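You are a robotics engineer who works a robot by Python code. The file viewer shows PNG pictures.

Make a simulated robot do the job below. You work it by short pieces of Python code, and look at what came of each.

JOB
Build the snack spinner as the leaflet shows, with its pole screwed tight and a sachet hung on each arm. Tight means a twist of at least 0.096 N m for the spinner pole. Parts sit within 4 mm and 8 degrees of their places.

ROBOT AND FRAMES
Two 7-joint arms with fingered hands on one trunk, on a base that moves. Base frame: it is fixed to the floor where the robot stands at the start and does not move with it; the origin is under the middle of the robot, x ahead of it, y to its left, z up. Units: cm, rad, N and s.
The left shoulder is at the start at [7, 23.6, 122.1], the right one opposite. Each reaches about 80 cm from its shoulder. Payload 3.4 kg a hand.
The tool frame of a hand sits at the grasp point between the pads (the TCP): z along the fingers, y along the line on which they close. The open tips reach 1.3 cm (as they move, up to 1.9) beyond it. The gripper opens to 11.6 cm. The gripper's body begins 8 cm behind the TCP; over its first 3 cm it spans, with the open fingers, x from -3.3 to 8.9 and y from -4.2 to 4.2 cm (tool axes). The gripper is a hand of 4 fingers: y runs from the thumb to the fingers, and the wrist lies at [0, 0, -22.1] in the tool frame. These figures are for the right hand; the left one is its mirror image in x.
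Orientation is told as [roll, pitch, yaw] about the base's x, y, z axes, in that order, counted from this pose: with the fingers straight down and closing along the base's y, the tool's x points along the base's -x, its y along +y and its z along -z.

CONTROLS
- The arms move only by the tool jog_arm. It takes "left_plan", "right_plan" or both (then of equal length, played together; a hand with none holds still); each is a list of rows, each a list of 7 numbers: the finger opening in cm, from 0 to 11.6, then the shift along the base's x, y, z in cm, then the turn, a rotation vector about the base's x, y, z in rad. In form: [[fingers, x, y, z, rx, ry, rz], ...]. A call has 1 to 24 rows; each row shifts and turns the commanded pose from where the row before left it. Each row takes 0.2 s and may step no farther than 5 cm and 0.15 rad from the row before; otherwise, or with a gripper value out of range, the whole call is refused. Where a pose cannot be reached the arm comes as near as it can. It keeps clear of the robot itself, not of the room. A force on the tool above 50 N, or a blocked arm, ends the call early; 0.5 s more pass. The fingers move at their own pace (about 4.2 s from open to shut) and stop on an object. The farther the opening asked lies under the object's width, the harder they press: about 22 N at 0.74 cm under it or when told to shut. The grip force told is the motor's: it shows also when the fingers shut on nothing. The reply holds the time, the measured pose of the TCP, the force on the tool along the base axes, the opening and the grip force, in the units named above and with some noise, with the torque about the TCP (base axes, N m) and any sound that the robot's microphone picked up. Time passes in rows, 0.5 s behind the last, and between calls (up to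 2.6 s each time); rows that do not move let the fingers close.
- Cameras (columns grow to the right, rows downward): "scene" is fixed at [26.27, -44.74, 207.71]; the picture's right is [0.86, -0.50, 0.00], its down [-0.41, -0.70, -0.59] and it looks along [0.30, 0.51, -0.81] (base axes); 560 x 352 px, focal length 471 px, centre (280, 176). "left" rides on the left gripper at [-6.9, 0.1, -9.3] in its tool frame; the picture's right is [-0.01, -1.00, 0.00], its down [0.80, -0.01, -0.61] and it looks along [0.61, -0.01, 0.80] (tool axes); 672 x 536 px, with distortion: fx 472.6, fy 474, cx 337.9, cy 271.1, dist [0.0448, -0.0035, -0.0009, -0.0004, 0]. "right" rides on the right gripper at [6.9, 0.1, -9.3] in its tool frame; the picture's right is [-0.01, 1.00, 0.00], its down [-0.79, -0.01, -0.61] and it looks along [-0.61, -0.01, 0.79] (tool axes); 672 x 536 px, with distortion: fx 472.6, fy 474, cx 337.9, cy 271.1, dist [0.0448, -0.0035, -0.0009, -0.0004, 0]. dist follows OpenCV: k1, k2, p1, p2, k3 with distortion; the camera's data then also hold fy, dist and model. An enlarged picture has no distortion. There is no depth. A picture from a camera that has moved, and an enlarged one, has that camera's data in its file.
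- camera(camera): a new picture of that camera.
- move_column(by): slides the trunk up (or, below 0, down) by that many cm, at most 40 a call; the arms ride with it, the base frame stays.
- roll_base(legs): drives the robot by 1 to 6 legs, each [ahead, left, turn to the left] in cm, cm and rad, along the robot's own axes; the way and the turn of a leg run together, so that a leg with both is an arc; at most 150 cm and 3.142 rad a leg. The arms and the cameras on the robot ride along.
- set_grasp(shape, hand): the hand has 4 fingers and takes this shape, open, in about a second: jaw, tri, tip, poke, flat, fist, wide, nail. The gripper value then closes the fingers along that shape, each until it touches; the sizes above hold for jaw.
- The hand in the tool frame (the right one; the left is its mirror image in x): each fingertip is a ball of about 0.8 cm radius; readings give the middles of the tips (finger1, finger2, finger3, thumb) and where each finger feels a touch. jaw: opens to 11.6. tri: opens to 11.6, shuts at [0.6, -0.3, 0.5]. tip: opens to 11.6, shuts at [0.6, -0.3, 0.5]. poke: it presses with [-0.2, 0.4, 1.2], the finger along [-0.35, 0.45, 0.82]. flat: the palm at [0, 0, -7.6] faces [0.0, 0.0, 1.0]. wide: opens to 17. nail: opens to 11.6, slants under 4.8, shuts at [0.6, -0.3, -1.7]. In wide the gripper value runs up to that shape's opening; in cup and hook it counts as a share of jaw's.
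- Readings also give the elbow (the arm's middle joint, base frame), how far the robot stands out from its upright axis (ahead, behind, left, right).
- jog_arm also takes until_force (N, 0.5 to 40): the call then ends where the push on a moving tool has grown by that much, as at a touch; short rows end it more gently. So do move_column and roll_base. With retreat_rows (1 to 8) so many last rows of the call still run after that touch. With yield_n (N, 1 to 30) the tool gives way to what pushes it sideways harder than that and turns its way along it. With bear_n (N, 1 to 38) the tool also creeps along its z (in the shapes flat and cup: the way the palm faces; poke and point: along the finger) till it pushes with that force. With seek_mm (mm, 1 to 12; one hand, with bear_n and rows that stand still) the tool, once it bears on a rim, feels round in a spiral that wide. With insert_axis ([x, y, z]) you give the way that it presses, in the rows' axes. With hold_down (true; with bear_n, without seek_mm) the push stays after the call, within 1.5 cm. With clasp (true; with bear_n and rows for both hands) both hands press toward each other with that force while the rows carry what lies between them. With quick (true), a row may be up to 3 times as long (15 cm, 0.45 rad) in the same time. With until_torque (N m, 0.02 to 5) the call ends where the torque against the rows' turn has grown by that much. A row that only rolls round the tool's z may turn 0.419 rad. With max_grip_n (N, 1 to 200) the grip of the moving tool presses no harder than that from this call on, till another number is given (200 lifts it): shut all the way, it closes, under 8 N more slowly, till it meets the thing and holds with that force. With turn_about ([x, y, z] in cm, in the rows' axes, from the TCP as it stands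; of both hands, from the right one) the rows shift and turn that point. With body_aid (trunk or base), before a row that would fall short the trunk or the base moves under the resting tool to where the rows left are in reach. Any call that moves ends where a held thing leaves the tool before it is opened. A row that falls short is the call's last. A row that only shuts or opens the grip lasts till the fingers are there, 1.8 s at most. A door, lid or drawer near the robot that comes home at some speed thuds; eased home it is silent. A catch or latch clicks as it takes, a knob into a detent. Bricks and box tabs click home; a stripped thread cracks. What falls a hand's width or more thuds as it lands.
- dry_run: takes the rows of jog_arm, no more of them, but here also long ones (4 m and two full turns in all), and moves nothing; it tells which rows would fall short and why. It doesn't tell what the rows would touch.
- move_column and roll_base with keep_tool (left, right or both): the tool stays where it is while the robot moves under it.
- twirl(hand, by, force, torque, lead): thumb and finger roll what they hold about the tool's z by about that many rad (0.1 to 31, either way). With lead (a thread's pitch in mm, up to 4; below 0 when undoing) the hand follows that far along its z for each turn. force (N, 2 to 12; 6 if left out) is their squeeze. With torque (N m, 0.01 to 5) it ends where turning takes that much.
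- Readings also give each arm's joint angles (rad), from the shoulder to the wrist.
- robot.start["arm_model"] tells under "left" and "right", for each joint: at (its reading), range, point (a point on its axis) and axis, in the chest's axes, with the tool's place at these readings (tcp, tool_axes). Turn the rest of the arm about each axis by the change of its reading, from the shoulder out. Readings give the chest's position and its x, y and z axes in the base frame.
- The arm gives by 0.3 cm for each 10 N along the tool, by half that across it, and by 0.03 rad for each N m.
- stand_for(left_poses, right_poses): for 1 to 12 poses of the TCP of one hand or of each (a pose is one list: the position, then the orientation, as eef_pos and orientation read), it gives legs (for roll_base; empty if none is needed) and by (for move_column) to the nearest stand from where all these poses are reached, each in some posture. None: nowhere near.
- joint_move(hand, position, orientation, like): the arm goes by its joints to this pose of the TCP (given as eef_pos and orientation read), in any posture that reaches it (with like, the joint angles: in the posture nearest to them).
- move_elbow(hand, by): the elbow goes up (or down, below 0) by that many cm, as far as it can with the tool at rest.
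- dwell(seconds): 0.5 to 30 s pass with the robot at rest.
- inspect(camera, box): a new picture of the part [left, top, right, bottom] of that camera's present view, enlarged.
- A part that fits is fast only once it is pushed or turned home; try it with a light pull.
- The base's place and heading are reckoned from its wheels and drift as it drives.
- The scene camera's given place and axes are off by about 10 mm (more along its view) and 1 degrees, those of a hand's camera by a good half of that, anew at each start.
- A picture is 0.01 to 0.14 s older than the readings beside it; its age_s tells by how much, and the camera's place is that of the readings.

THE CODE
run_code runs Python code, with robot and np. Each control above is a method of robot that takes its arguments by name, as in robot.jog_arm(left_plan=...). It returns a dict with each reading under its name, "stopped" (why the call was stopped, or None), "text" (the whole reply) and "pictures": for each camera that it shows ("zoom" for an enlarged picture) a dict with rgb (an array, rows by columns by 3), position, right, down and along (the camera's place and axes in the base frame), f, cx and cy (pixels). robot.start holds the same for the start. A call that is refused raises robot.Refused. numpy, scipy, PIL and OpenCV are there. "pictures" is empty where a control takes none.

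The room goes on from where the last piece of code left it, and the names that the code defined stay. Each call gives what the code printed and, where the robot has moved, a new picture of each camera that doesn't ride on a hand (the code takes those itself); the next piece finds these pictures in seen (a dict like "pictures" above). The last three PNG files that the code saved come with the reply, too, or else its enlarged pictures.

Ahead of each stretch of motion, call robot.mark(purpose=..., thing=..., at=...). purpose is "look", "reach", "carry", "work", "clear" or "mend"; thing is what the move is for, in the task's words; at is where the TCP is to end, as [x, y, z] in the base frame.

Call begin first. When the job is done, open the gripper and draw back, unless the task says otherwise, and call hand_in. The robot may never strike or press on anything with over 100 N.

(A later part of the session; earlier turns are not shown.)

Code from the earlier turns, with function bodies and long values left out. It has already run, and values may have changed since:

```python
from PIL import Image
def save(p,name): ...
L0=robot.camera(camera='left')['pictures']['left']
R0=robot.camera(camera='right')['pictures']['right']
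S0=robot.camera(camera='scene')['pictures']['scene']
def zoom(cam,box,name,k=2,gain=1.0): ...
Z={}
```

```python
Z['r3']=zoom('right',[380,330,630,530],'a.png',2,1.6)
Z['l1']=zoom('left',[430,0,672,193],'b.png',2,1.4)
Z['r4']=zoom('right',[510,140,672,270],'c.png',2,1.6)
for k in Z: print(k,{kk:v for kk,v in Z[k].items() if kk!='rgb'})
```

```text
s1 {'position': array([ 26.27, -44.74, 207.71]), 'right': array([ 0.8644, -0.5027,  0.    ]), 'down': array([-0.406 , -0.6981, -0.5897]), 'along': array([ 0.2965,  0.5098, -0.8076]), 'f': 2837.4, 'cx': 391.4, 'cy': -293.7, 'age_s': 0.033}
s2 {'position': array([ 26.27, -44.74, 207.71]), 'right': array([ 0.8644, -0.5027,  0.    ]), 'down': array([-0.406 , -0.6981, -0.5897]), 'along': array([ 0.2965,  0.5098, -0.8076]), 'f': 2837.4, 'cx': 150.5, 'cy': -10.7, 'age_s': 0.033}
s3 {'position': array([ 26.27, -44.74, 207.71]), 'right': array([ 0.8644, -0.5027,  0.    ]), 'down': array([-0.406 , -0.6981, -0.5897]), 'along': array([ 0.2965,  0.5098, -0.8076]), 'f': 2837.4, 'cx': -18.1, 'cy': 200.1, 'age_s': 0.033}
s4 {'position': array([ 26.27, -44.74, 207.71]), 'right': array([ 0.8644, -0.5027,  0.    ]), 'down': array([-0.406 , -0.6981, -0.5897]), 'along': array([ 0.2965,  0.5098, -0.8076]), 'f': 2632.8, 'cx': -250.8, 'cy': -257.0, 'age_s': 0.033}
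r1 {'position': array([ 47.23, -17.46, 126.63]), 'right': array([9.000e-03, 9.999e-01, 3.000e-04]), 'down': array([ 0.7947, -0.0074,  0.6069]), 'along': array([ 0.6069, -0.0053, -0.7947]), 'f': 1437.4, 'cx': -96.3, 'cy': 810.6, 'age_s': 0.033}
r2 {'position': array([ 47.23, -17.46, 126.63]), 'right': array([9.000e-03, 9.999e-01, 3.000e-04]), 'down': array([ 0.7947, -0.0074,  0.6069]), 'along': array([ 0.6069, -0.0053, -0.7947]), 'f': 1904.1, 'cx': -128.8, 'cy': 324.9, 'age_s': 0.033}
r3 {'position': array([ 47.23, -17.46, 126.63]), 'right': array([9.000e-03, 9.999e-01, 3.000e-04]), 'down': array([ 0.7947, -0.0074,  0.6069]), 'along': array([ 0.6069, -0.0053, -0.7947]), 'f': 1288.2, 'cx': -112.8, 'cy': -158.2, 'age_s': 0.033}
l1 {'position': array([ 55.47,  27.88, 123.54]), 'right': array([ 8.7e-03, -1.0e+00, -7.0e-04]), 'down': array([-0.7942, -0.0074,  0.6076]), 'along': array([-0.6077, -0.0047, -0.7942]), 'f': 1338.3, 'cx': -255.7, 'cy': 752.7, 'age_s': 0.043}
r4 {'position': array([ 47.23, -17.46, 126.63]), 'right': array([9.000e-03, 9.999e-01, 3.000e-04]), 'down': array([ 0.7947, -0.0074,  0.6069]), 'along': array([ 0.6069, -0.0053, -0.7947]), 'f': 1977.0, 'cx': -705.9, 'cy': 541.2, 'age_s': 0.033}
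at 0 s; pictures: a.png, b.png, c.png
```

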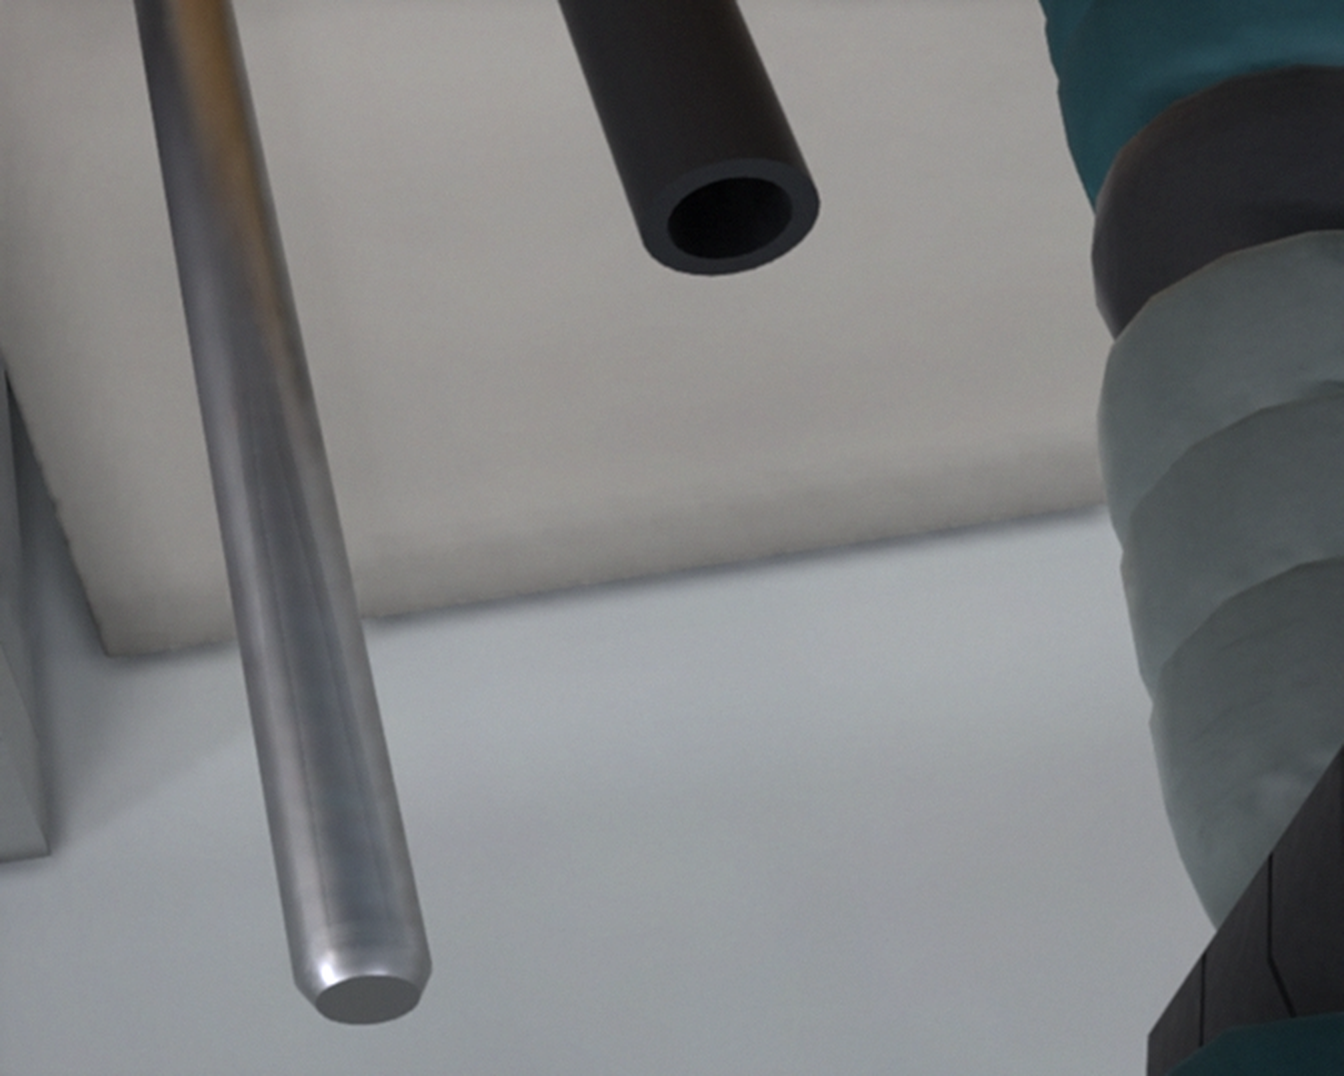

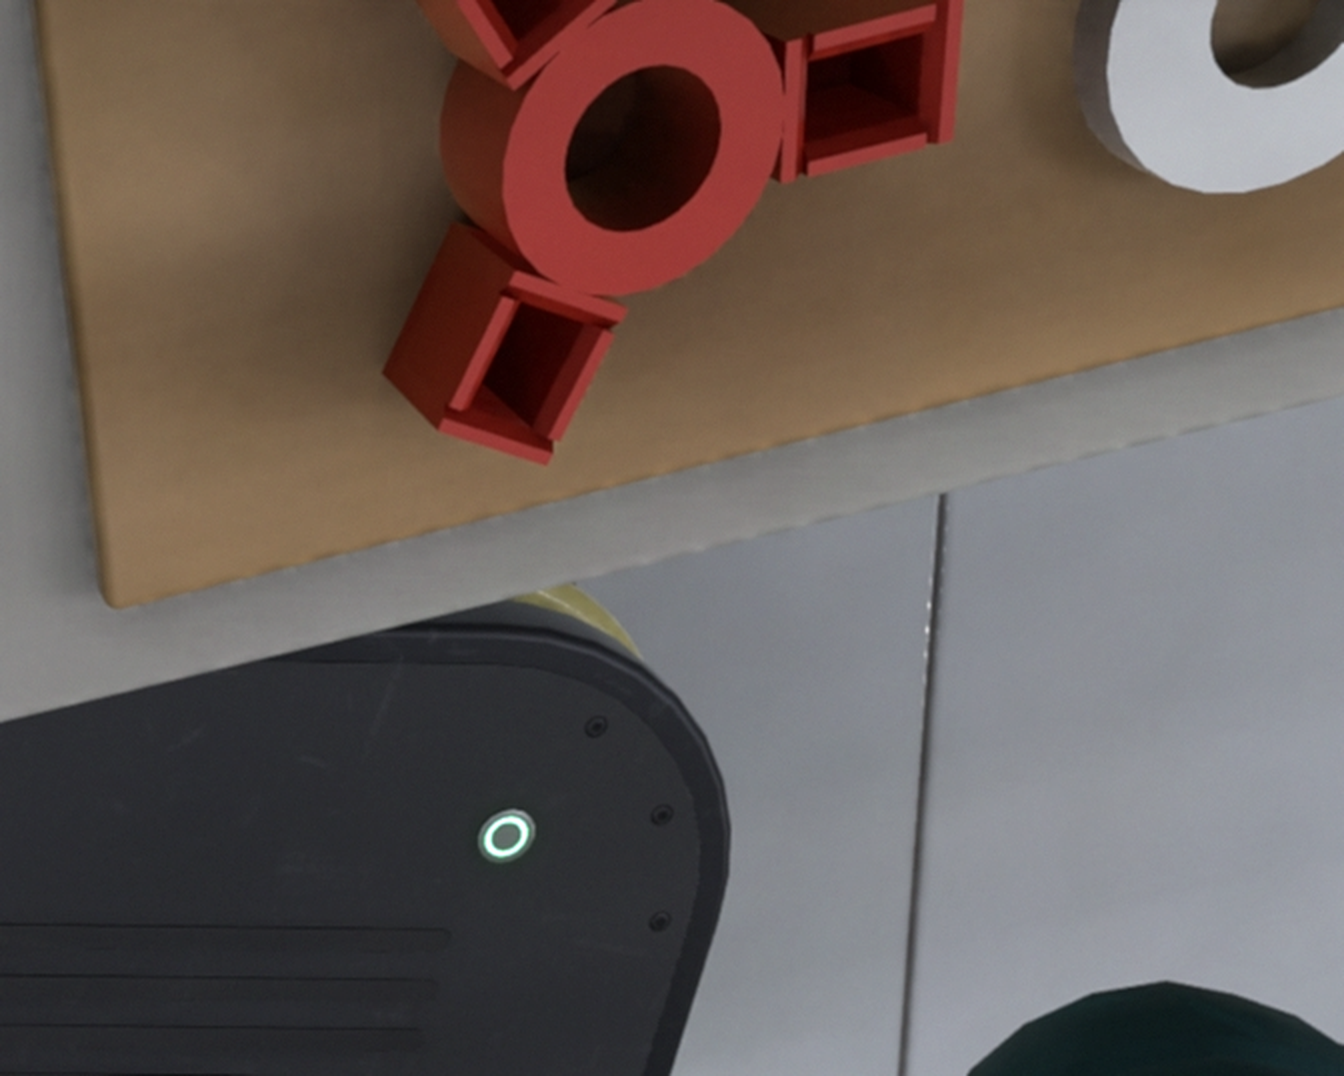

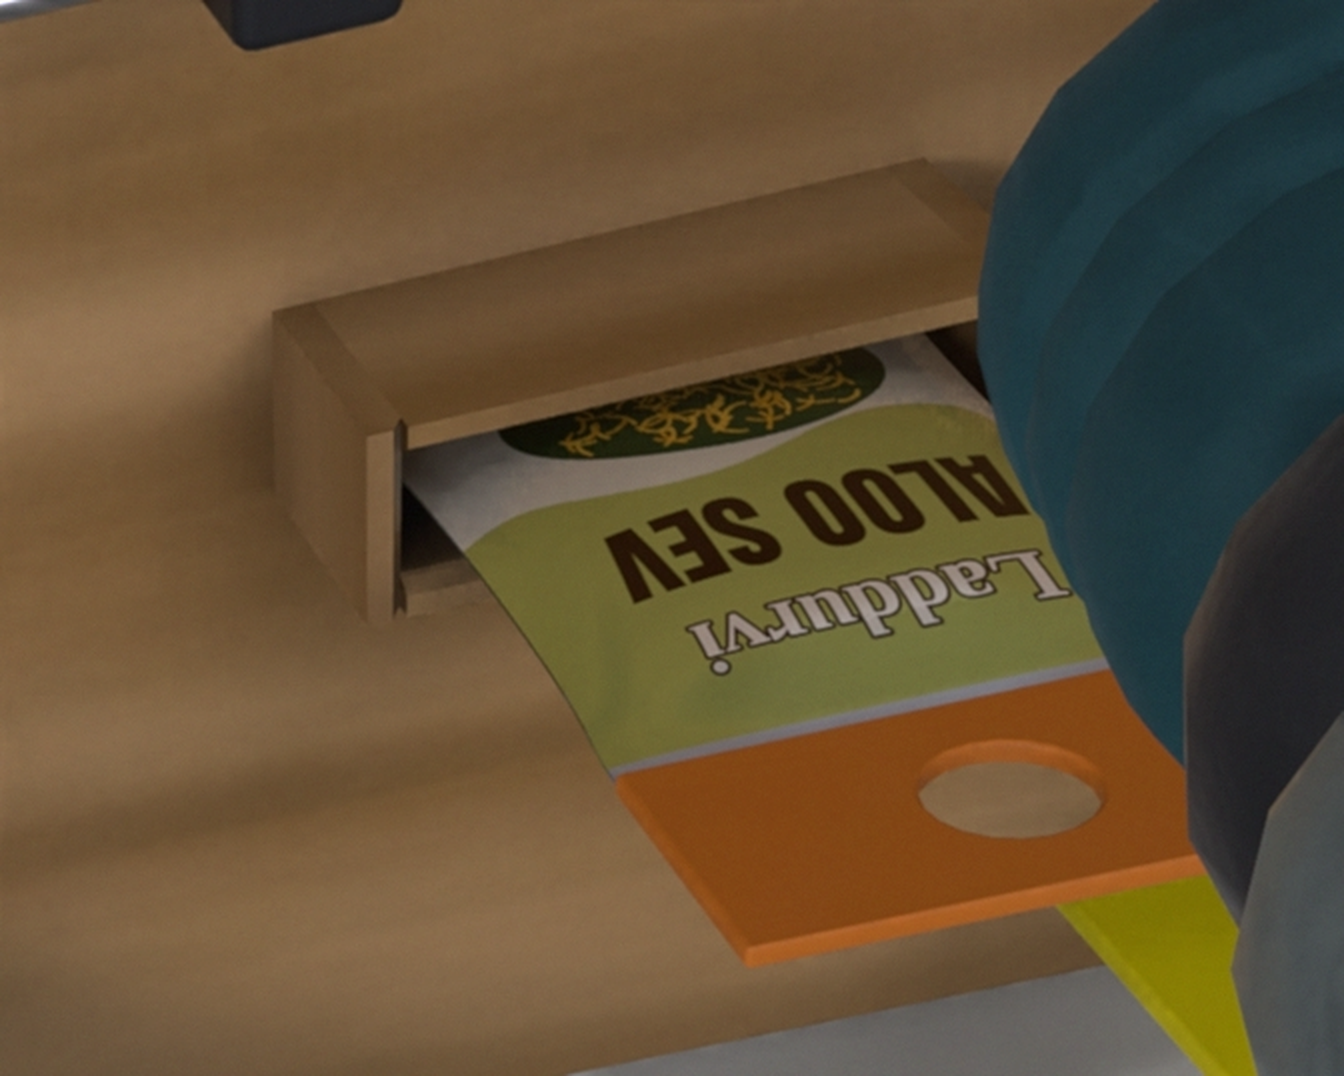

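```python
from scipy.spatial.transform import Rotation as Rot
np.set_printoptions(precision=3,suppress=True,linewidth=160)
def ray(p,u,v,k=1):
    u=u/k; v=v/k
    d=p['along']+p['right']*(u-p['cx'])/p['f']+p['down']*(v-p['cy'])/p.get('fy',p['f'])
    return np.array(p['position'],float), d/np.linalg.norm(d)
def tri(*rays):
    A=np.zeros((3,3));b=np.zeros(3)
    for o,d in rays:
        M=np.eye(3)-np.outer(d,d);A+=M;b+=M@o
    x=np.linalg.solve(A,b)
    return x,[round(float(np.linalg.norm(np.cross(x-o,d))),3) for o,d in rays]
def onz(r,z):
    o,d=r; return o+d*(z-o[2])/d[2]
def proj(p,x,k=1):
    v=np.array(x)-p['position']; zz=v@p['along']
    return np.array([p['cx']+p['f']*(v@p['right'])/zz,p['cy']+p.get('fy',p['f'])*(v@p['down'])/zz])*k
print('pole top',tri(ray(Z['s4'],993,131,2.5),ray(Z['r3'],367,999,2)))
print('sleeve top',tri(ray(Z['s4'],582,168,2.5),ray(Z['r3'],730,217,2)))
print('holder top',tri(ray(Z['s4'],779,672,2.5),ray(Z['r2'],294,843,2)))
print('board corner far right',tri(ray(Z['s4'],1036,744,2.5),ray(Z['r2'],30,970,2)))
print('clip corner',tri(ray(Z['s4'],488,782,2.5),ray(Z['r2'],428,434,2)))
print('sachet corner',tri(ray(Z['s1'],431,320,2.5),ray(Z['l1'],643,148,2)))
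print('board corner near left',tri(ray(Z['s1'],37,348,2.5),ray(Z['l1'],110,609,2)))
```

```text
pole top (array([ 76.338, -11.436, 112.638]), [0.323, 0.323])
sleeve top (array([ 74.36 ,  -5.046, 103.188]), [0.318, 0.318])
holder top (array([ 76.413, -11.505,  92.037]), [0.357, 0.357])
board corner far right (array([ 81.227, -14.288,  88.859]), [0.398, 0.398])
clip corner (array([ 70.083, -10.694,  92.716]), [0.408, 0.408])
sachet corner (array([48.953, 14.306, 88.739]), [0.18, 0.18])
board corner near left (array([42.585, 19.049, 85.832]), [0.054, 0.054])
at 0 s; pictures: none, as the robot has not moved
```

```python
Z['s5']=zoom('scene',[270,0,560,182],'a.png',2.5,1.6)
Z['s6']=zoom('scene',[0,110,385,352],'b.png',2.5,1.6)
Z['l2']=zoom('left',[320,70,600,293],'c.png',2,1.6)
zb=88
print('base boss',onz(ray(Z['s3'],688,392,2.5),89))
print('base L R',onz(ray(Z['s3'],265,410,2.5),88.3),onz(ray(Z['s3'],1107,445,2.5),88.3))
print('hub',onz(ray(Z['s1'],431,320,2.5),91),'washer',onz(ray(Z['s1'],696,662,2.5),88.8))
print('board corners',onz(ray(Z['s1'],37,348,2.5),zb),onz(ray(Z['s2'],528,144,2.5),zb),onz(ray(Z['s4'],1036,744,2.5),zb))
for uv in [(85,213),(360,149),(672,73)]: print('edge',onz(ray(L0,*uv),87))
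for uv in [(397,450),(585,424),(245,0)]: print('back',onz(ray(R0,*uv),87))
for z in (20,25,30,35): print(z,[onz(ray(L0,*uv),z) for uv in [(490,112),(358,200),(558,160),(403,276),(450,230)]])
```

```text
base boss [84.547 24.9   89.   ]
base L R [76.934 29.389 88.3  ] [91.71  19.735 88.3  ]
hub [48.36  13.253 91.   ] washer [49.721  5.777 88.8  ]
board corners [42.252 17.946 88.   ] [70.731 25.508 88.   ] [ 81.431 -14.456  88.   ]
edge [33.797 50.24  87.   ]
edge [39.993 25.975 87.   ]
edge [46.075  3.19  87.   ]
back [110.848  -9.266  87.   ]
back [104.676  16.633  87.   ]
back [ 52.457 -24.319  87.   ]
20 [array([20.383, -5.727, 20.   ]), array([-1.623, 22.486, 20.   ]), array([  9.333, -23.914,  20.   ]), array([-25.299,   9.153,  20.   ]), array([-10.143,  -1.61 ,  20.   ])]
25 [array([22.077, -4.104, 25.   ]), array([ 1.134, 22.747, 25.   ]), array([ 11.561, -21.413,  25.   ]), array([-21.399,  10.057,  25.   ]), array([-6.974, -0.186, 25.   ])]
30 [array([23.771, -2.481, 30.   ]), array([ 3.891, 23.007, 30.   ]), array([ 13.789, -18.912,  30.   ]), array([-17.498,  10.962,  30.   ]), array([-3.806,  1.238, 30.   ])]
35 [array([25.466, -0.859, 35.   ]), array([ 6.648, 23.268, 35.   ]), array([ 16.017, -16.411,  35.   ]), array([-13.598,  11.866,  35.   ]), array([-0.637,  2.662, 35.   ])]
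at 0 s; pictures: a.png, b.png, c.png
```

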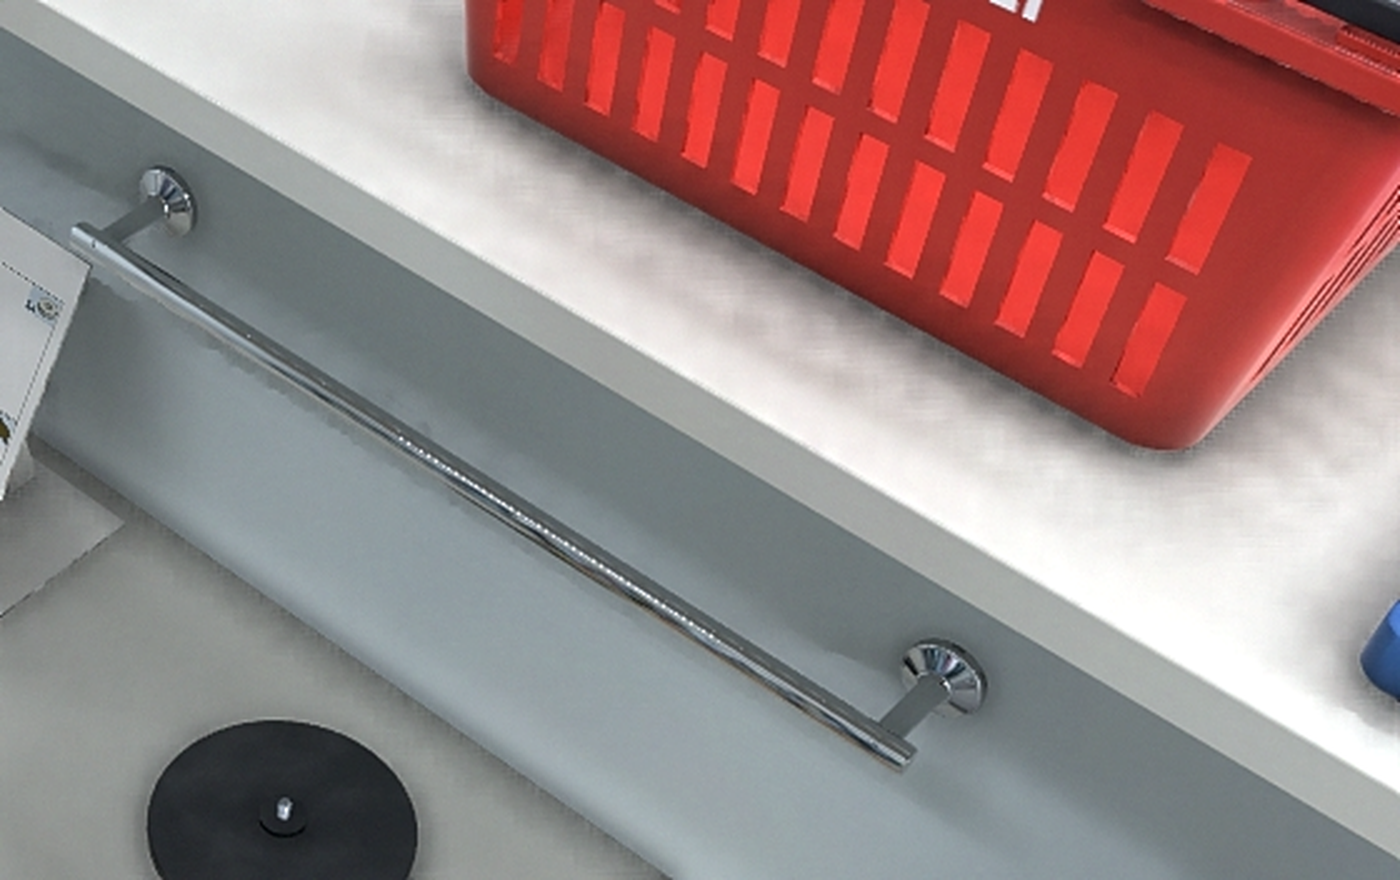

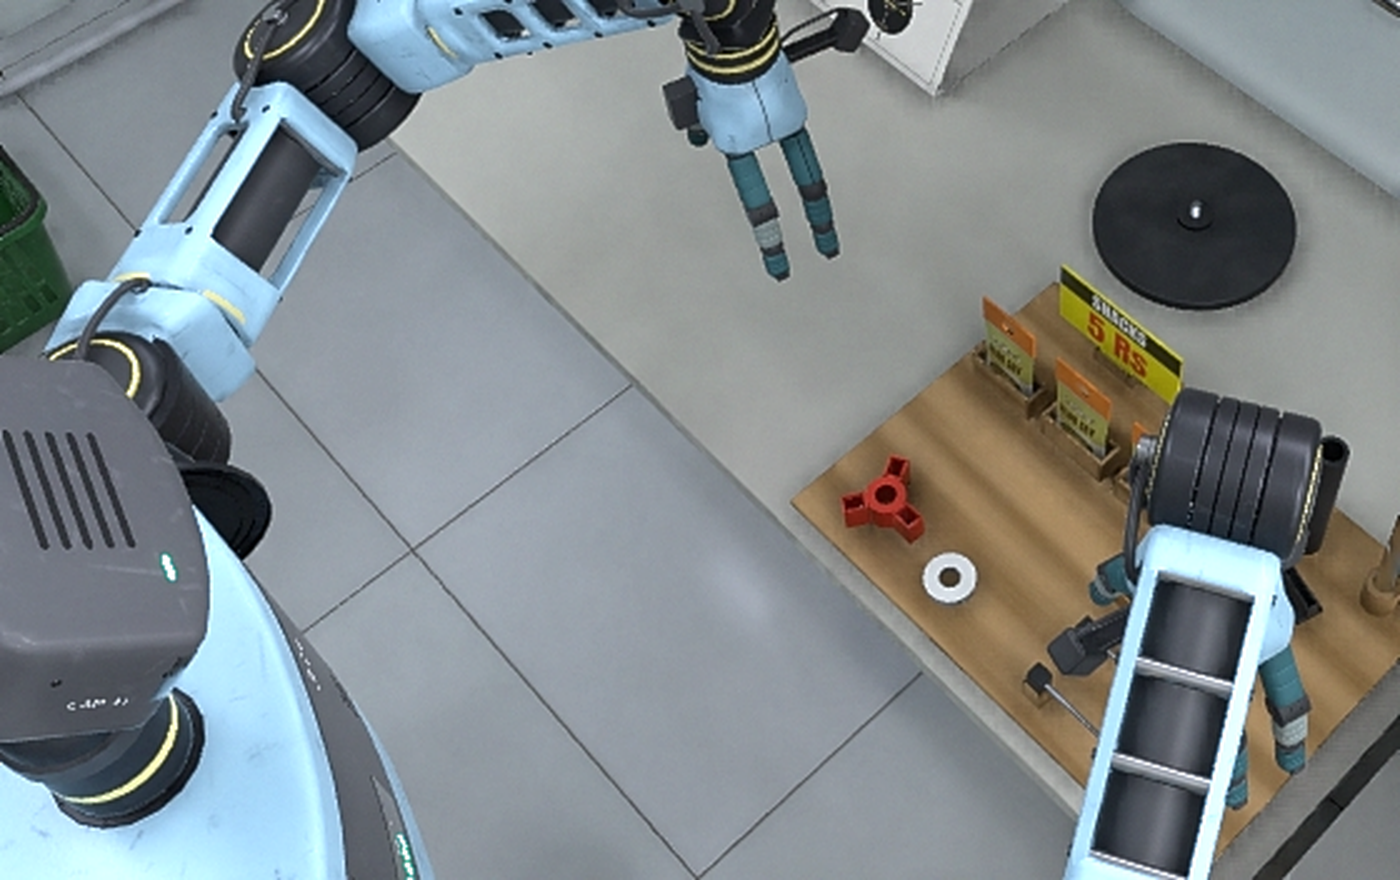

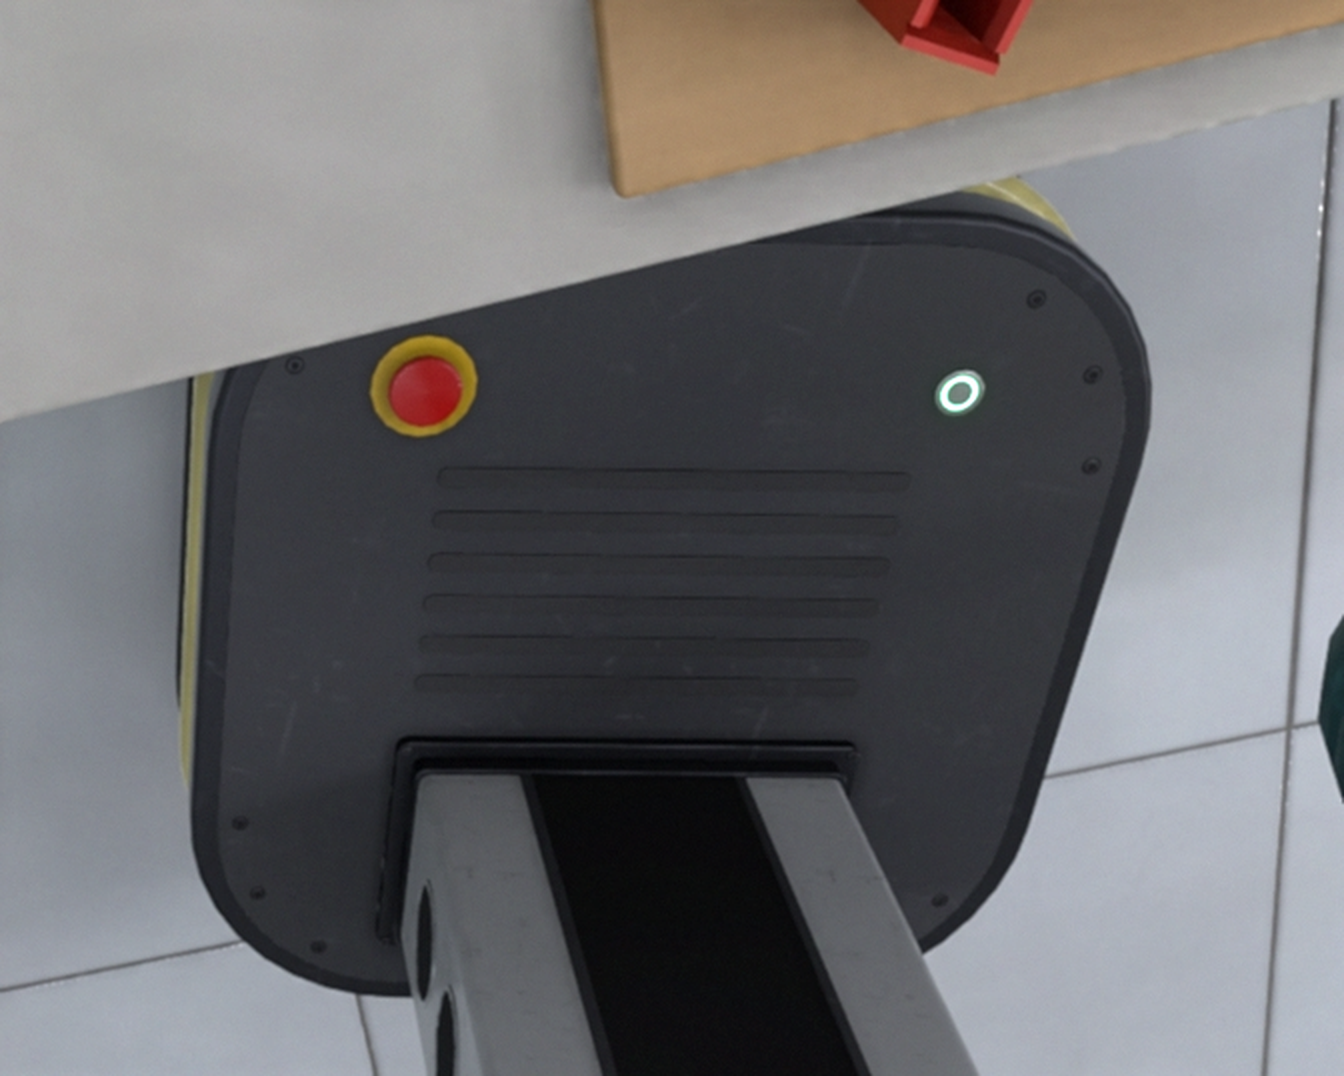

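```python
Z['s7']=zoom('scene',[40,50,230,170],'a.png',2.5,1.8)
Z['r5']=zoom('right',[0,0,420,335],'b.png',2,1.4)
Z['s8']=zoom('scene',[330,200,560,345],'c.png',2.5,1.8)
TH=np.radians(15.0)
N=np.array([np.cos(TH),np.sin(TH),0]);T=np.array([-np.sin(TH),np.cos(TH),0]);UP=np.array([0,0,1.])
def nt(x): return np.array([x@N,x@T,x[2]])
def W(n,t,z): return N*n+T*t+UP*z
print('leaflet bottom',nt(onz(ray(S0,257,136),87)),nt(onz(ray(S0,180,77),87)),'back',nt(onz(ray(S0,296,108),87)))
for z in (105,110,115,120): print(z,nt(onz(ray(S0,289,53),z)),nt(onz(ray(S0,202,0),z)))
for z in (140,145,150,155,160): print('shelf',nt(onz(ray(Z['s5'],0,27,2.5),z)),nt(onz(ray(Z['s5'],1400,842,2.5),z)),'basket',nt(onz(ray(Z['s5'],470,85,2.5),z+3)),nt(onz(ray(Z['s5'],1180,460,2.5),z+3)))
for z in (108,111,114): print('rail',nt(onz(ray(Z['s5'],78,235,2.5),z)),nt(onz(ray(Z['s5'],907,760,2.5),z)),'mount',nt(onz(ray(Z['s5'],170,198,2.5),z)),nt(onz(ray(Z['s5'],946,675,2.5),z)))
```

```text
leaflet bottom [82.723 29.44  87.   ] [82.495 71.068 87.   ] back [101.499  29.136  87.   ]
105 [105.14   36.521 105.   ] [103.966  80.392 105.   ]
110 [100.694  32.308 110.   ] [ 99.577  74.043 110.   ]
115 [ 96.247  28.096 115.   ] [ 95.187  67.695 115.   ]
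120 [ 91.8    23.883 120.   ] [ 90.797  61.347 120.   ]
shelf [ 83.359  22.515 140.   ] [ 84.325 -50.339 140.   ] basket [ 92.551   0.487 143.   ] [ 93.214 -35.331 143.   ]
shelf [ 78.222  17.159 145.   ] [ 79.117 -50.315 145.   ] basket [ 86.466  -3.415 148.   ] [ 87.078 -36.466 148.   ]
shelf [ 73.085  11.803 150.   ] [ 73.909 -50.291 150.   ] basket [ 80.38   -7.317 153.   ] [ 80.941 -37.6   153.   ]
shelf [ 67.948   6.447 155.   ] [ 68.7   -50.267 155.   ] basket [ 74.295 -11.22  158.   ] [ 74.805 -38.735 158.   ]
shelf [ 62.812   1.092 160.   ] [ 63.492 -50.243 160.   ] basket [ 68.21  -15.122 163.   ] [ 68.668 -39.869 163.   ]
rail [103.375  36.161 108.   ] [103.678 -28.355 108.   ] mount [110.625  34.422 108.   ] [110.657 -26.537 108.   ]
rail [100.679  33.569 111.   ] [100.974 -29.007 111.   ] mount [107.712  31.882 111.   ] [107.742 -27.244 111.   ]
rail [ 97.984  30.976 114.   ] [ 98.269 -29.658 114.   ] mount [104.799  29.341 114.   ] [104.828 -27.95  114.   ]
at 0 s; pictures: a.png, b.png, c.png
```

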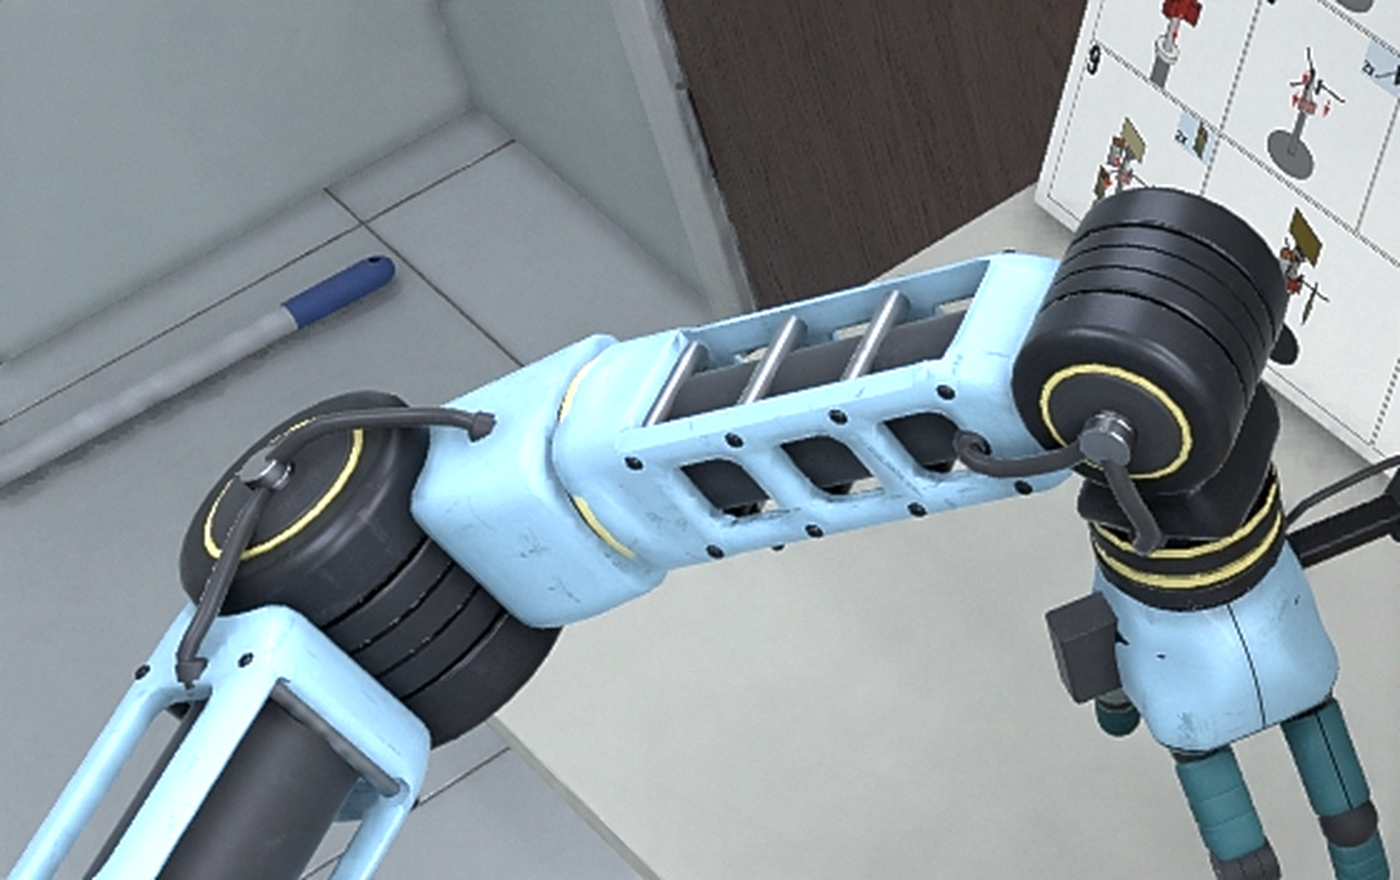

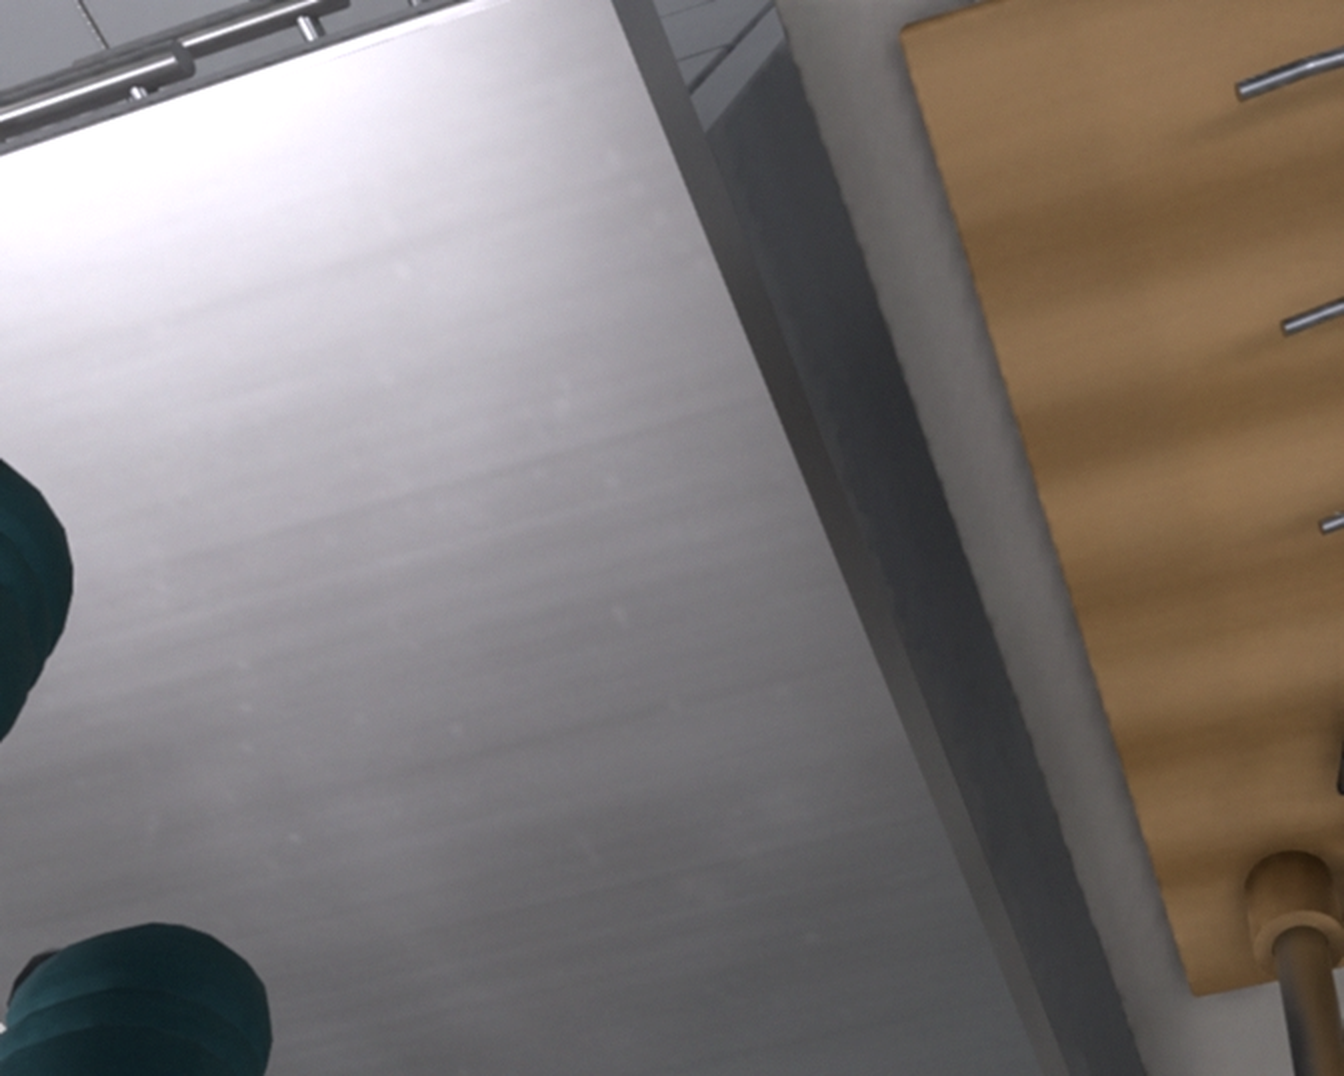

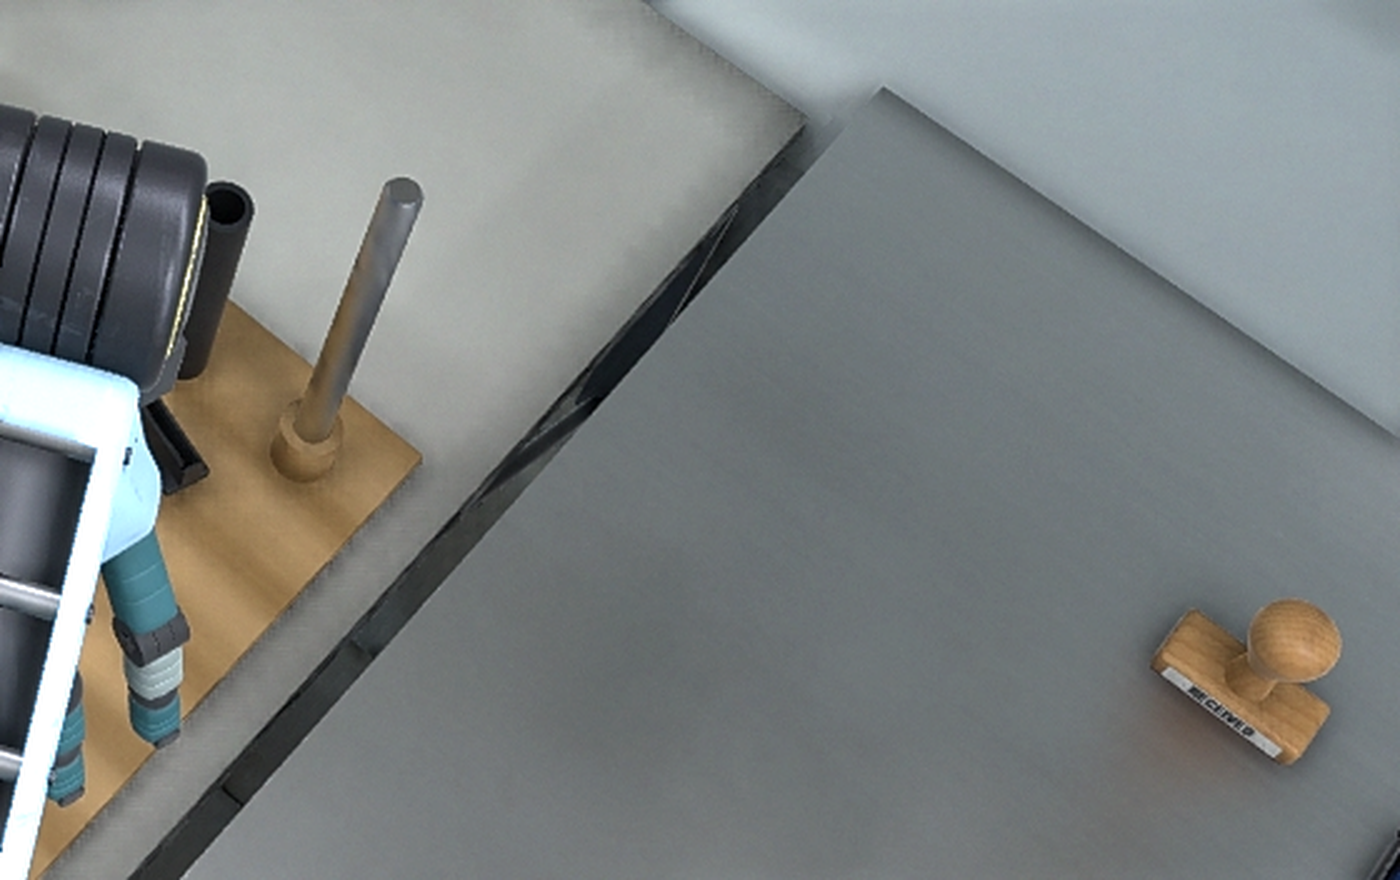

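```python
from scipy.optimize import least_squares
AM=robot.start['arm_model']
R_DOWN=np.array([[-1,0,0],[0,1,0],[0,0,-1.]])
def rpy2R(o): return Rot.from_euler('xyz',o).as_matrix()@R_DOWN
def R2rpy(R): return Rot.from_matrix(R@R_DOWN.T).as_euler('xyz')
def rv(v): return Rot.from_rotvec(v).as_matrix()
def fk(h,q):
    m=AM[h]; R=np.eye(3); p=np.zeros(3); pts=[]
    for i in range(7):
        a=np.array(m['axis'][i]); a=a/np.linalg.norm(a); c=np.array(m['point'][i])
        pts.append(R@c+p)
        Ri=rv(a*(q[i]-m['at'][i])); p=R@(c-Ri@c)+p; R=R@Ri
    return R@np.array(m['tcp'])+p, R@np.array(m['tool_axes']).T, np.array(pts)
def ik(h,pos,Rm,chest,q0=None):
    cp,cR=chest
    pl=cR.T@(pos-cp); Rl=cR.T@Rm
    rg=np.array(AM[h]['range']); 
    if q0 is None: q0=np.array(AM[h]['at'])
    q0=np.clip(q0,rg[:,0]+.03,rg[:,1]-.03)
    def f(q):
        p,R,_=fk(h,q)
        return np.r_[p-pl,30*Rot.from_matrix(R@Rl.T).as_rotvec(),0.05*(q-q0)]
    s=least_squares(f,q0,bounds=(rg[:,0]+.02,rg[:,1]-.02))
    p,R,pts=fk(h,s.x)
    return s.x,np.linalg.norm(s.fun[:6]),(cR@pts.T).T+cp
def Rtab(yaw=0,pitch=0,spin=0):
    # yaw from table normal (deg), pitch: fingers lean forward (deg), spin about tool z
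    return rv(UP*(TH+np.radians(yaw)))@rv([0,-np.radians(pitch),0])@R_DOWN@rv([0,0,np.radians(spin)])
poses=[('pole',(70.8,-30.8,111),Rtab(0)),('pole up',(80,-25,117),Rtab(0)),('stud',(88.1,2.2,115),Rtab(0)),
('sleeve',(70.5,-24.1,100),Rtab(-20,75)),('sleeve hi',(88.1,2.2,126),Rtab(0,75)),('sleeve lo',(88.1,2.2,101),Rtab(0,75)),
('washer',(49.5,-7.3,89),Rtab(0)),('w2',(88.1,2.2,105),Rtab(0)),('hub',(50.1,0.3,90),Rtab(0)),('arm',(50,-16,92),Rtab(90)),('clip',(66,-27,91),Rtab(0)),('sign',(72,-5,95),Rtab(90)),('sign2',(88,2,123),Rtab(90))]
for st in [(30,22,136),(32,18,138),(30,25,140)]:
    ch=(W(*st),rv(UP*TH)); print(st)
    for nme,p,R in poses:
        q,e,pts=ik('right',W(*p),R,ch)
        print('  %-10s'%nme,q.round(2),round(e,2),'elbow',nt(pts[3]).round(0),'d',np.linalg.norm(pts[5]-pts[1]).round(1))
```

```text
(30, 22, 136)
  pole       [ 1.41  1.53 -1.49  1.56 -1.58  1.49  1.6 ] 0.0 elbow [ 40. -29. 136.] d 45.0
  pole up    [ 1.46  1.17 -1.32  1.3  -1.65  1.71  1.69] 0.0 elbow [ 50. -26. 135.] d 49.4
  stud       [ 1.46  0.52 -1.34  1.14 -1.73  1.69  2.18] 0.0 elbow [ 62. -13. 134.] d 51.6
  sleeve     [ 2.13  2.55 -2.55  2.11 -2.84  0.19  2.18] 8.79 elbow [ 20. -18. 122.] d 33.5
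  sleeve hi  [ 1.46  1.09 -1.51  2.22 -2.84  1.15  2.98] 2.39 elbow [ 52. -25. 134.] d 31.0
  sleeve lo  [-0.11 -0.33  0.14  1.71 -2.84  0.31  0.94] 0.0 elbow [ 37.   7. 110.] d 42.2
  washer     [ 0.85  1.44 -1.96  2.31 -2.54  0.93  2.81] 0.0 elbow [ 41. -28. 131.] d 28.6
  w2         [ 1.31  0.49 -1.4   1.09 -1.79  1.5   2.15] 0.0 elbow [ 61. -12. 130.] d 52.4
  hub        [ 0.7   1.2  -1.77  2.36 -2.57  1.17  2.98] 0.0 elbow [ 44. -26. 126.] d 27.5
  arm        [ 0.92  1.76 -1.91  2.28 -2.26  0.8   0.8 ] 0.0 elbow [ 34. -29. 137.] d 29.4
  clip       [ 1.04  1.42 -1.72  1.56 -1.66  0.9   1.75] 0.0 elbow [ 42. -28. 132.] d 45.0
  sign       [ 1.17  1.04 -1.68  1.81 -1.89  1.18  0.84] 0.0 elbow [ 51. -24. 129.] d 40.2
  sign2      [ 1.61  0.49 -1.33  1.09 -1.66  1.82  0.59] 0.0 elbow [ 62. -12. 138.] d 52.3
(32, 18, 138)
  pole       [ 1.4   1.6  -1.55  1.77 -1.6   1.42  1.74] 0.0 elbow [ 41. -33. 138.] d 41.1
  pole up    [ 1.42  1.24 -1.34  1.53 -1.62  1.65  1.85] 0.0 elbow [ 50. -31. 137.] d 45.7
  stud       [ 1.42  0.49 -1.36  1.25 -1.74  1.66  2.31] 0.0 elbow [ 64. -16. 135.] d 50.1
  sleeve     [ 2.03  2.55 -2.55  2.18 -2.84  0.17  2.2 ] 11.39 elbow [ 20. -22. 126.] d 31.9
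  sleeve hi  [ 1.4   0.98 -1.47  2.25 -2.84  1.28  2.98] 3.9 elbow [ 56. -27. 135.] d 30.2
  sleeve lo  [-0.18 -0.38  0.08  1.68 -2.84  0.19  0.89] 0.29 elbow [ 37.   4. 112.] d 42.9
  washer     [ 0.68  1.29 -1.88  2.3  -2.69  1.01  2.98] 0.0 elbow [ 44. -31. 129.] d 29.0
  w2         [ 1.27  0.46 -1.43  1.17 -1.82  1.47  2.28] 0.0 elbow [ 63. -15. 131.] d 51.3
  hub        [ 0.34  1.04 -1.5   2.3  -2.72  1.3   2.98] 0.0 elbow [ 44. -28. 123.] d 28.9
  arm        [ 0.88  1.64 -2.    2.32 -2.49  0.82  1.06] 0.0 elbow [ 38. -33. 137.] d 28.4
  clip       [ 1.01  1.42 -1.77  1.69 -1.79  0.84  1.93] 0.0 elbow [ 44. -32. 134.] d 42.7
  sign       [ 1.16  0.96 -1.75  1.85 -1.97  1.16  0.99] 0.0 elbow [ 55. -26. 130.] d 39.4
  sign2      [ 1.57  0.48 -1.33  1.23 -1.65  1.79  0.74] 0.0 elbow [ 64. -16. 139.] d 50.5
(30, 25, 140)
  pole       [ 1.33  1.5  -1.53  1.43 -1.56  1.38  1.5 ] 0.0 elbow [ 41. -26. 139.] d 47.4
  pole up    [ 1.39  1.18 -1.35  1.21 -1.66  1.6   1.59] 0.0 elbow [ 50. -23. 138.] d 50.8
  stud       [ 1.39  0.58 -1.36  1.15 -1.75  1.61  2.12] 0.0 elbow [ 61. -11. 136.] d 51.6
  sleeve     [ 2.17  2.55 -2.55  1.97 -2.38  0.12  1.71] 10.12 elbow [ 20. -15. 126.] d 36.7
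  sleeve hi  [ 1.44  1.18 -1.57  2.19 -2.84  1.02  2.98] 4.06 elbow [ 50. -23. 138.] d 31.6
  sleeve lo  [-0.1  -0.1   0.07  1.57 -2.84  0.17  1.16] 0.0 elbow [ 37.   4. 113.] d 44.9
  washer     [ 0.78  1.41 -1.95  2.14 -2.56  0.79  2.77] 0.0 elbow [ 41. -25. 134.] d 32.8
  w2         [ 1.24  0.52 -1.42  1.03 -1.81  1.42  2.08] 0.0 elbow [ 61. -10. 132.] d 53.1
  hub        [ 0.73  1.21 -1.87  2.22 -2.61  1.01  2.95] 0.0 elbow [ 44. -23. 130.] d 31.0
  arm        [ 0.9   1.67 -1.97  2.1  -2.25  0.66  0.75] 0.0 elbow [ 36. -26. 139.] d 33.9
  clip       [ 0.9   1.32 -1.66  1.34 -1.56  0.81  1.59] 0.0 elbow [ 44. -24. 134.] d 48.9
  sign       [ 1.11  1.04 -1.71  1.69 -1.9   1.07  0.75] 0.0 elbow [ 51. -21. 132.] d 42.6
  sign2      [ 1.54  0.58 -1.35  1.14 -1.68  1.75  0.55] 0.0 elbow [ 61. -11. 140.] d 51.6
at 0 s; pictures: none, as the robot has not moved
```

```python
from scipy.spatial.transform import Slerp
ST=dict(robot.start)
def upd(r,show=False):
    for k,v in r.items():
        if k not in('pictures',): ST[k]=v
    if show: print(r['text'])
    elif r.get('stopped'): print('STOPPED:',r['stopped'])
    return r
def pose(h): return np.array(ST[h+'_eef_pos'],float), rpy2R(ST[h+'_orientation'])
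def brief(h='right'):
    p,R=pose(h)
    print(h,'t',ST['clock'],'nt',nt(p).round(2),'rpy',ST[h+'_orientation'],'F',ST[h+'_contact_force'],'Tq',ST[h+'_wrist_torque'],'w',ST[h+'_gripper_width'],'gf',ST[h+'_gripper_force'],'q',ST[h+'_joint angles'])
GR={'left':11.6,'right':11.6}
def plan(h,wps,step=3.5,astep=0.13,blend=4.0,start=None,nrows=None,ease=0.25):
    p0,R0_=start if start is not None else pose(h)
    P=[p0];Rs=[R0_];G=[GR[h]]
    for w in wps:
        P.append(np.array(w[0],float) if w[0] is not None else P[-1]); Rs.append(w[1] if len(w)>1 and w[1] is not None else Rs[-1]); G.append(w[2] if len(w)>2 and w[2] is not None else G[-1])
    c=[max(np.linalg.norm(P[i+1]-P[i])/step,Rot.from_matrix(Rs[i+1]@Rs[i].T).magnitude()/astep,1e-3) for i in range(len(P)-1)]
    S=np.r_[0,np.cumsum(c)]; sl=Slerp(S,Rot.from_matrix(np.array(Rs))); P=np.array(P)
    lin=lambda s: np.array([np.interp(s,S,P[:,k]) for k in range(3)])
    def pos(s):
        for i in range(1,len(P)-1):
            la=np.linalg.norm(P[i]-P[i-1]);lb=np.linalg.norm(P[i+1]-P[i])
            if la<1e-6 or lb<1e-6 or blend<=0: continue
            a=min(blend/la,0.5)*c[i-1]; b=min(blend/lb,0.5)*c[i]
            if S[i]-a<s<S[i]+b:
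                u=(s-S[i]+a)/(a+b); return (1-u)**2*lin(S[i]-a)+2*u*(1-u)*P[i]+u*u*lin(S[i]+b)
        return lin(s)
    n=nrows or max(2,int(np.ceil(S[-1]/(1-ease))))
    if nrows is None and n>24 and S[-1]<22.5: n=24; ease=1-S[-1]/24
    tt=np.linspace(0,1,2001); v=np.minimum(1,np.minimum(tt,1-tt)/max(ease,1e-3)); cs=np.cumsum(v); cs=(cs-cs[0])/(cs[-1]-cs[0])
    ss=np.clip(np.interp(np.linspace(0,1,n+1),tt,cs)*S[-1],0,S[-1])
    rows=[]
    for i in range(n):
        d=pos(ss[i+1])-pos(ss[i]); r=(sl(ss[i+1])*sl(ss[i]).inv()).as_rotvec()
        rows.append([float(np.interp(ss[i+1],S,G))]+[float(x) for x in d]+[float(x) for x in r])
    return rows
def run(h,rows,show=False,**kw):
    for i in range(0,len(rows),24):
        r=upd(robot.jog_arm(**{h+'_plan':rows[i:i+24]},**kw),show)
        GR[h]=rows[i:i+24][-1][0]
        if r.get('stopped'): break
    if not show:
        brief(h)
        for ln in r['text'].split('\n'):
            if 'sound' in ln or 'short' in ln or 'heard' in ln: print(ln)
    return r
def dry(h,rows): print(robot.dry_run(**{h+'_plan':rows[:24]})['text'])
def mark(purpose,thing,at): robot.mark(purpose=purpose,thing=thing,at=[float(x) for x in at])
mark('reach','spinner pole',pose('right')[0])
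r=upd(robot.move_column(by=15,keep_tool='both'),True)
```

```text
clock: 2.8
left_eef_pos: [48.44, 27.88, 114.21]
left_orientation: [-0.002, 0.005, 0.0]
left_contact_force: [0.5, 0.9, 0.2]
left_wrist_torque: [0.01, 0.03, 0.03]
left_gripper_width: 11.58
left_gripper_force: 0.0
left_shape: jaw
left_fingertips: [[-1.89, 6.72, 0.47], [1.84, 6.61, 0.51], [1.94, -6.63, 0.6], [-1.86, -6.6, 0.48]]
left_joint angles: [1.295, 1.014, -1.246, 1.758, -1.698, 1.684, -0.857]
left_elbow: [23.52, 45.22, 133.51]
right_eef_pos: [54.15, -17.51, 117.31]
right_orientation: [0.0, 0.003, 0.001]
right_contact_force: [-0.2, 0.0, -0.3]
right_wrist_torque: [0.01, 0.0, 0.01]
right_gripper_width: 11.6
right_gripper_force: 0.1
right_shape: jaw
right_fingertips: [[1.94, 6.64, 0.57], [-1.97, 6.55, 0.43], [-1.9, -6.51, 0.52], [1.88, -6.58, 0.52]]
right_joint angles: [1.44, 0.613, -1.306, 1.44, -1.705, 1.744, 2.372]
right_elbow: [30.79, -37.01, 134.69]
trunk travel left (down, up): [-87.7, 6.3]
robot x, y, heading: [0.04, 0.36, -0.003]
stands out: [59.2, 26.3, 52.5, 44.3]
chest position: [0.32, 0.03, 137.14]
chest axes: [[1.0, 0.0, -0.0031], [0.0, 1.0, -0.0004], [0.0031, 0.0004, 1.0]]
at 3 s; pictures: scene
```

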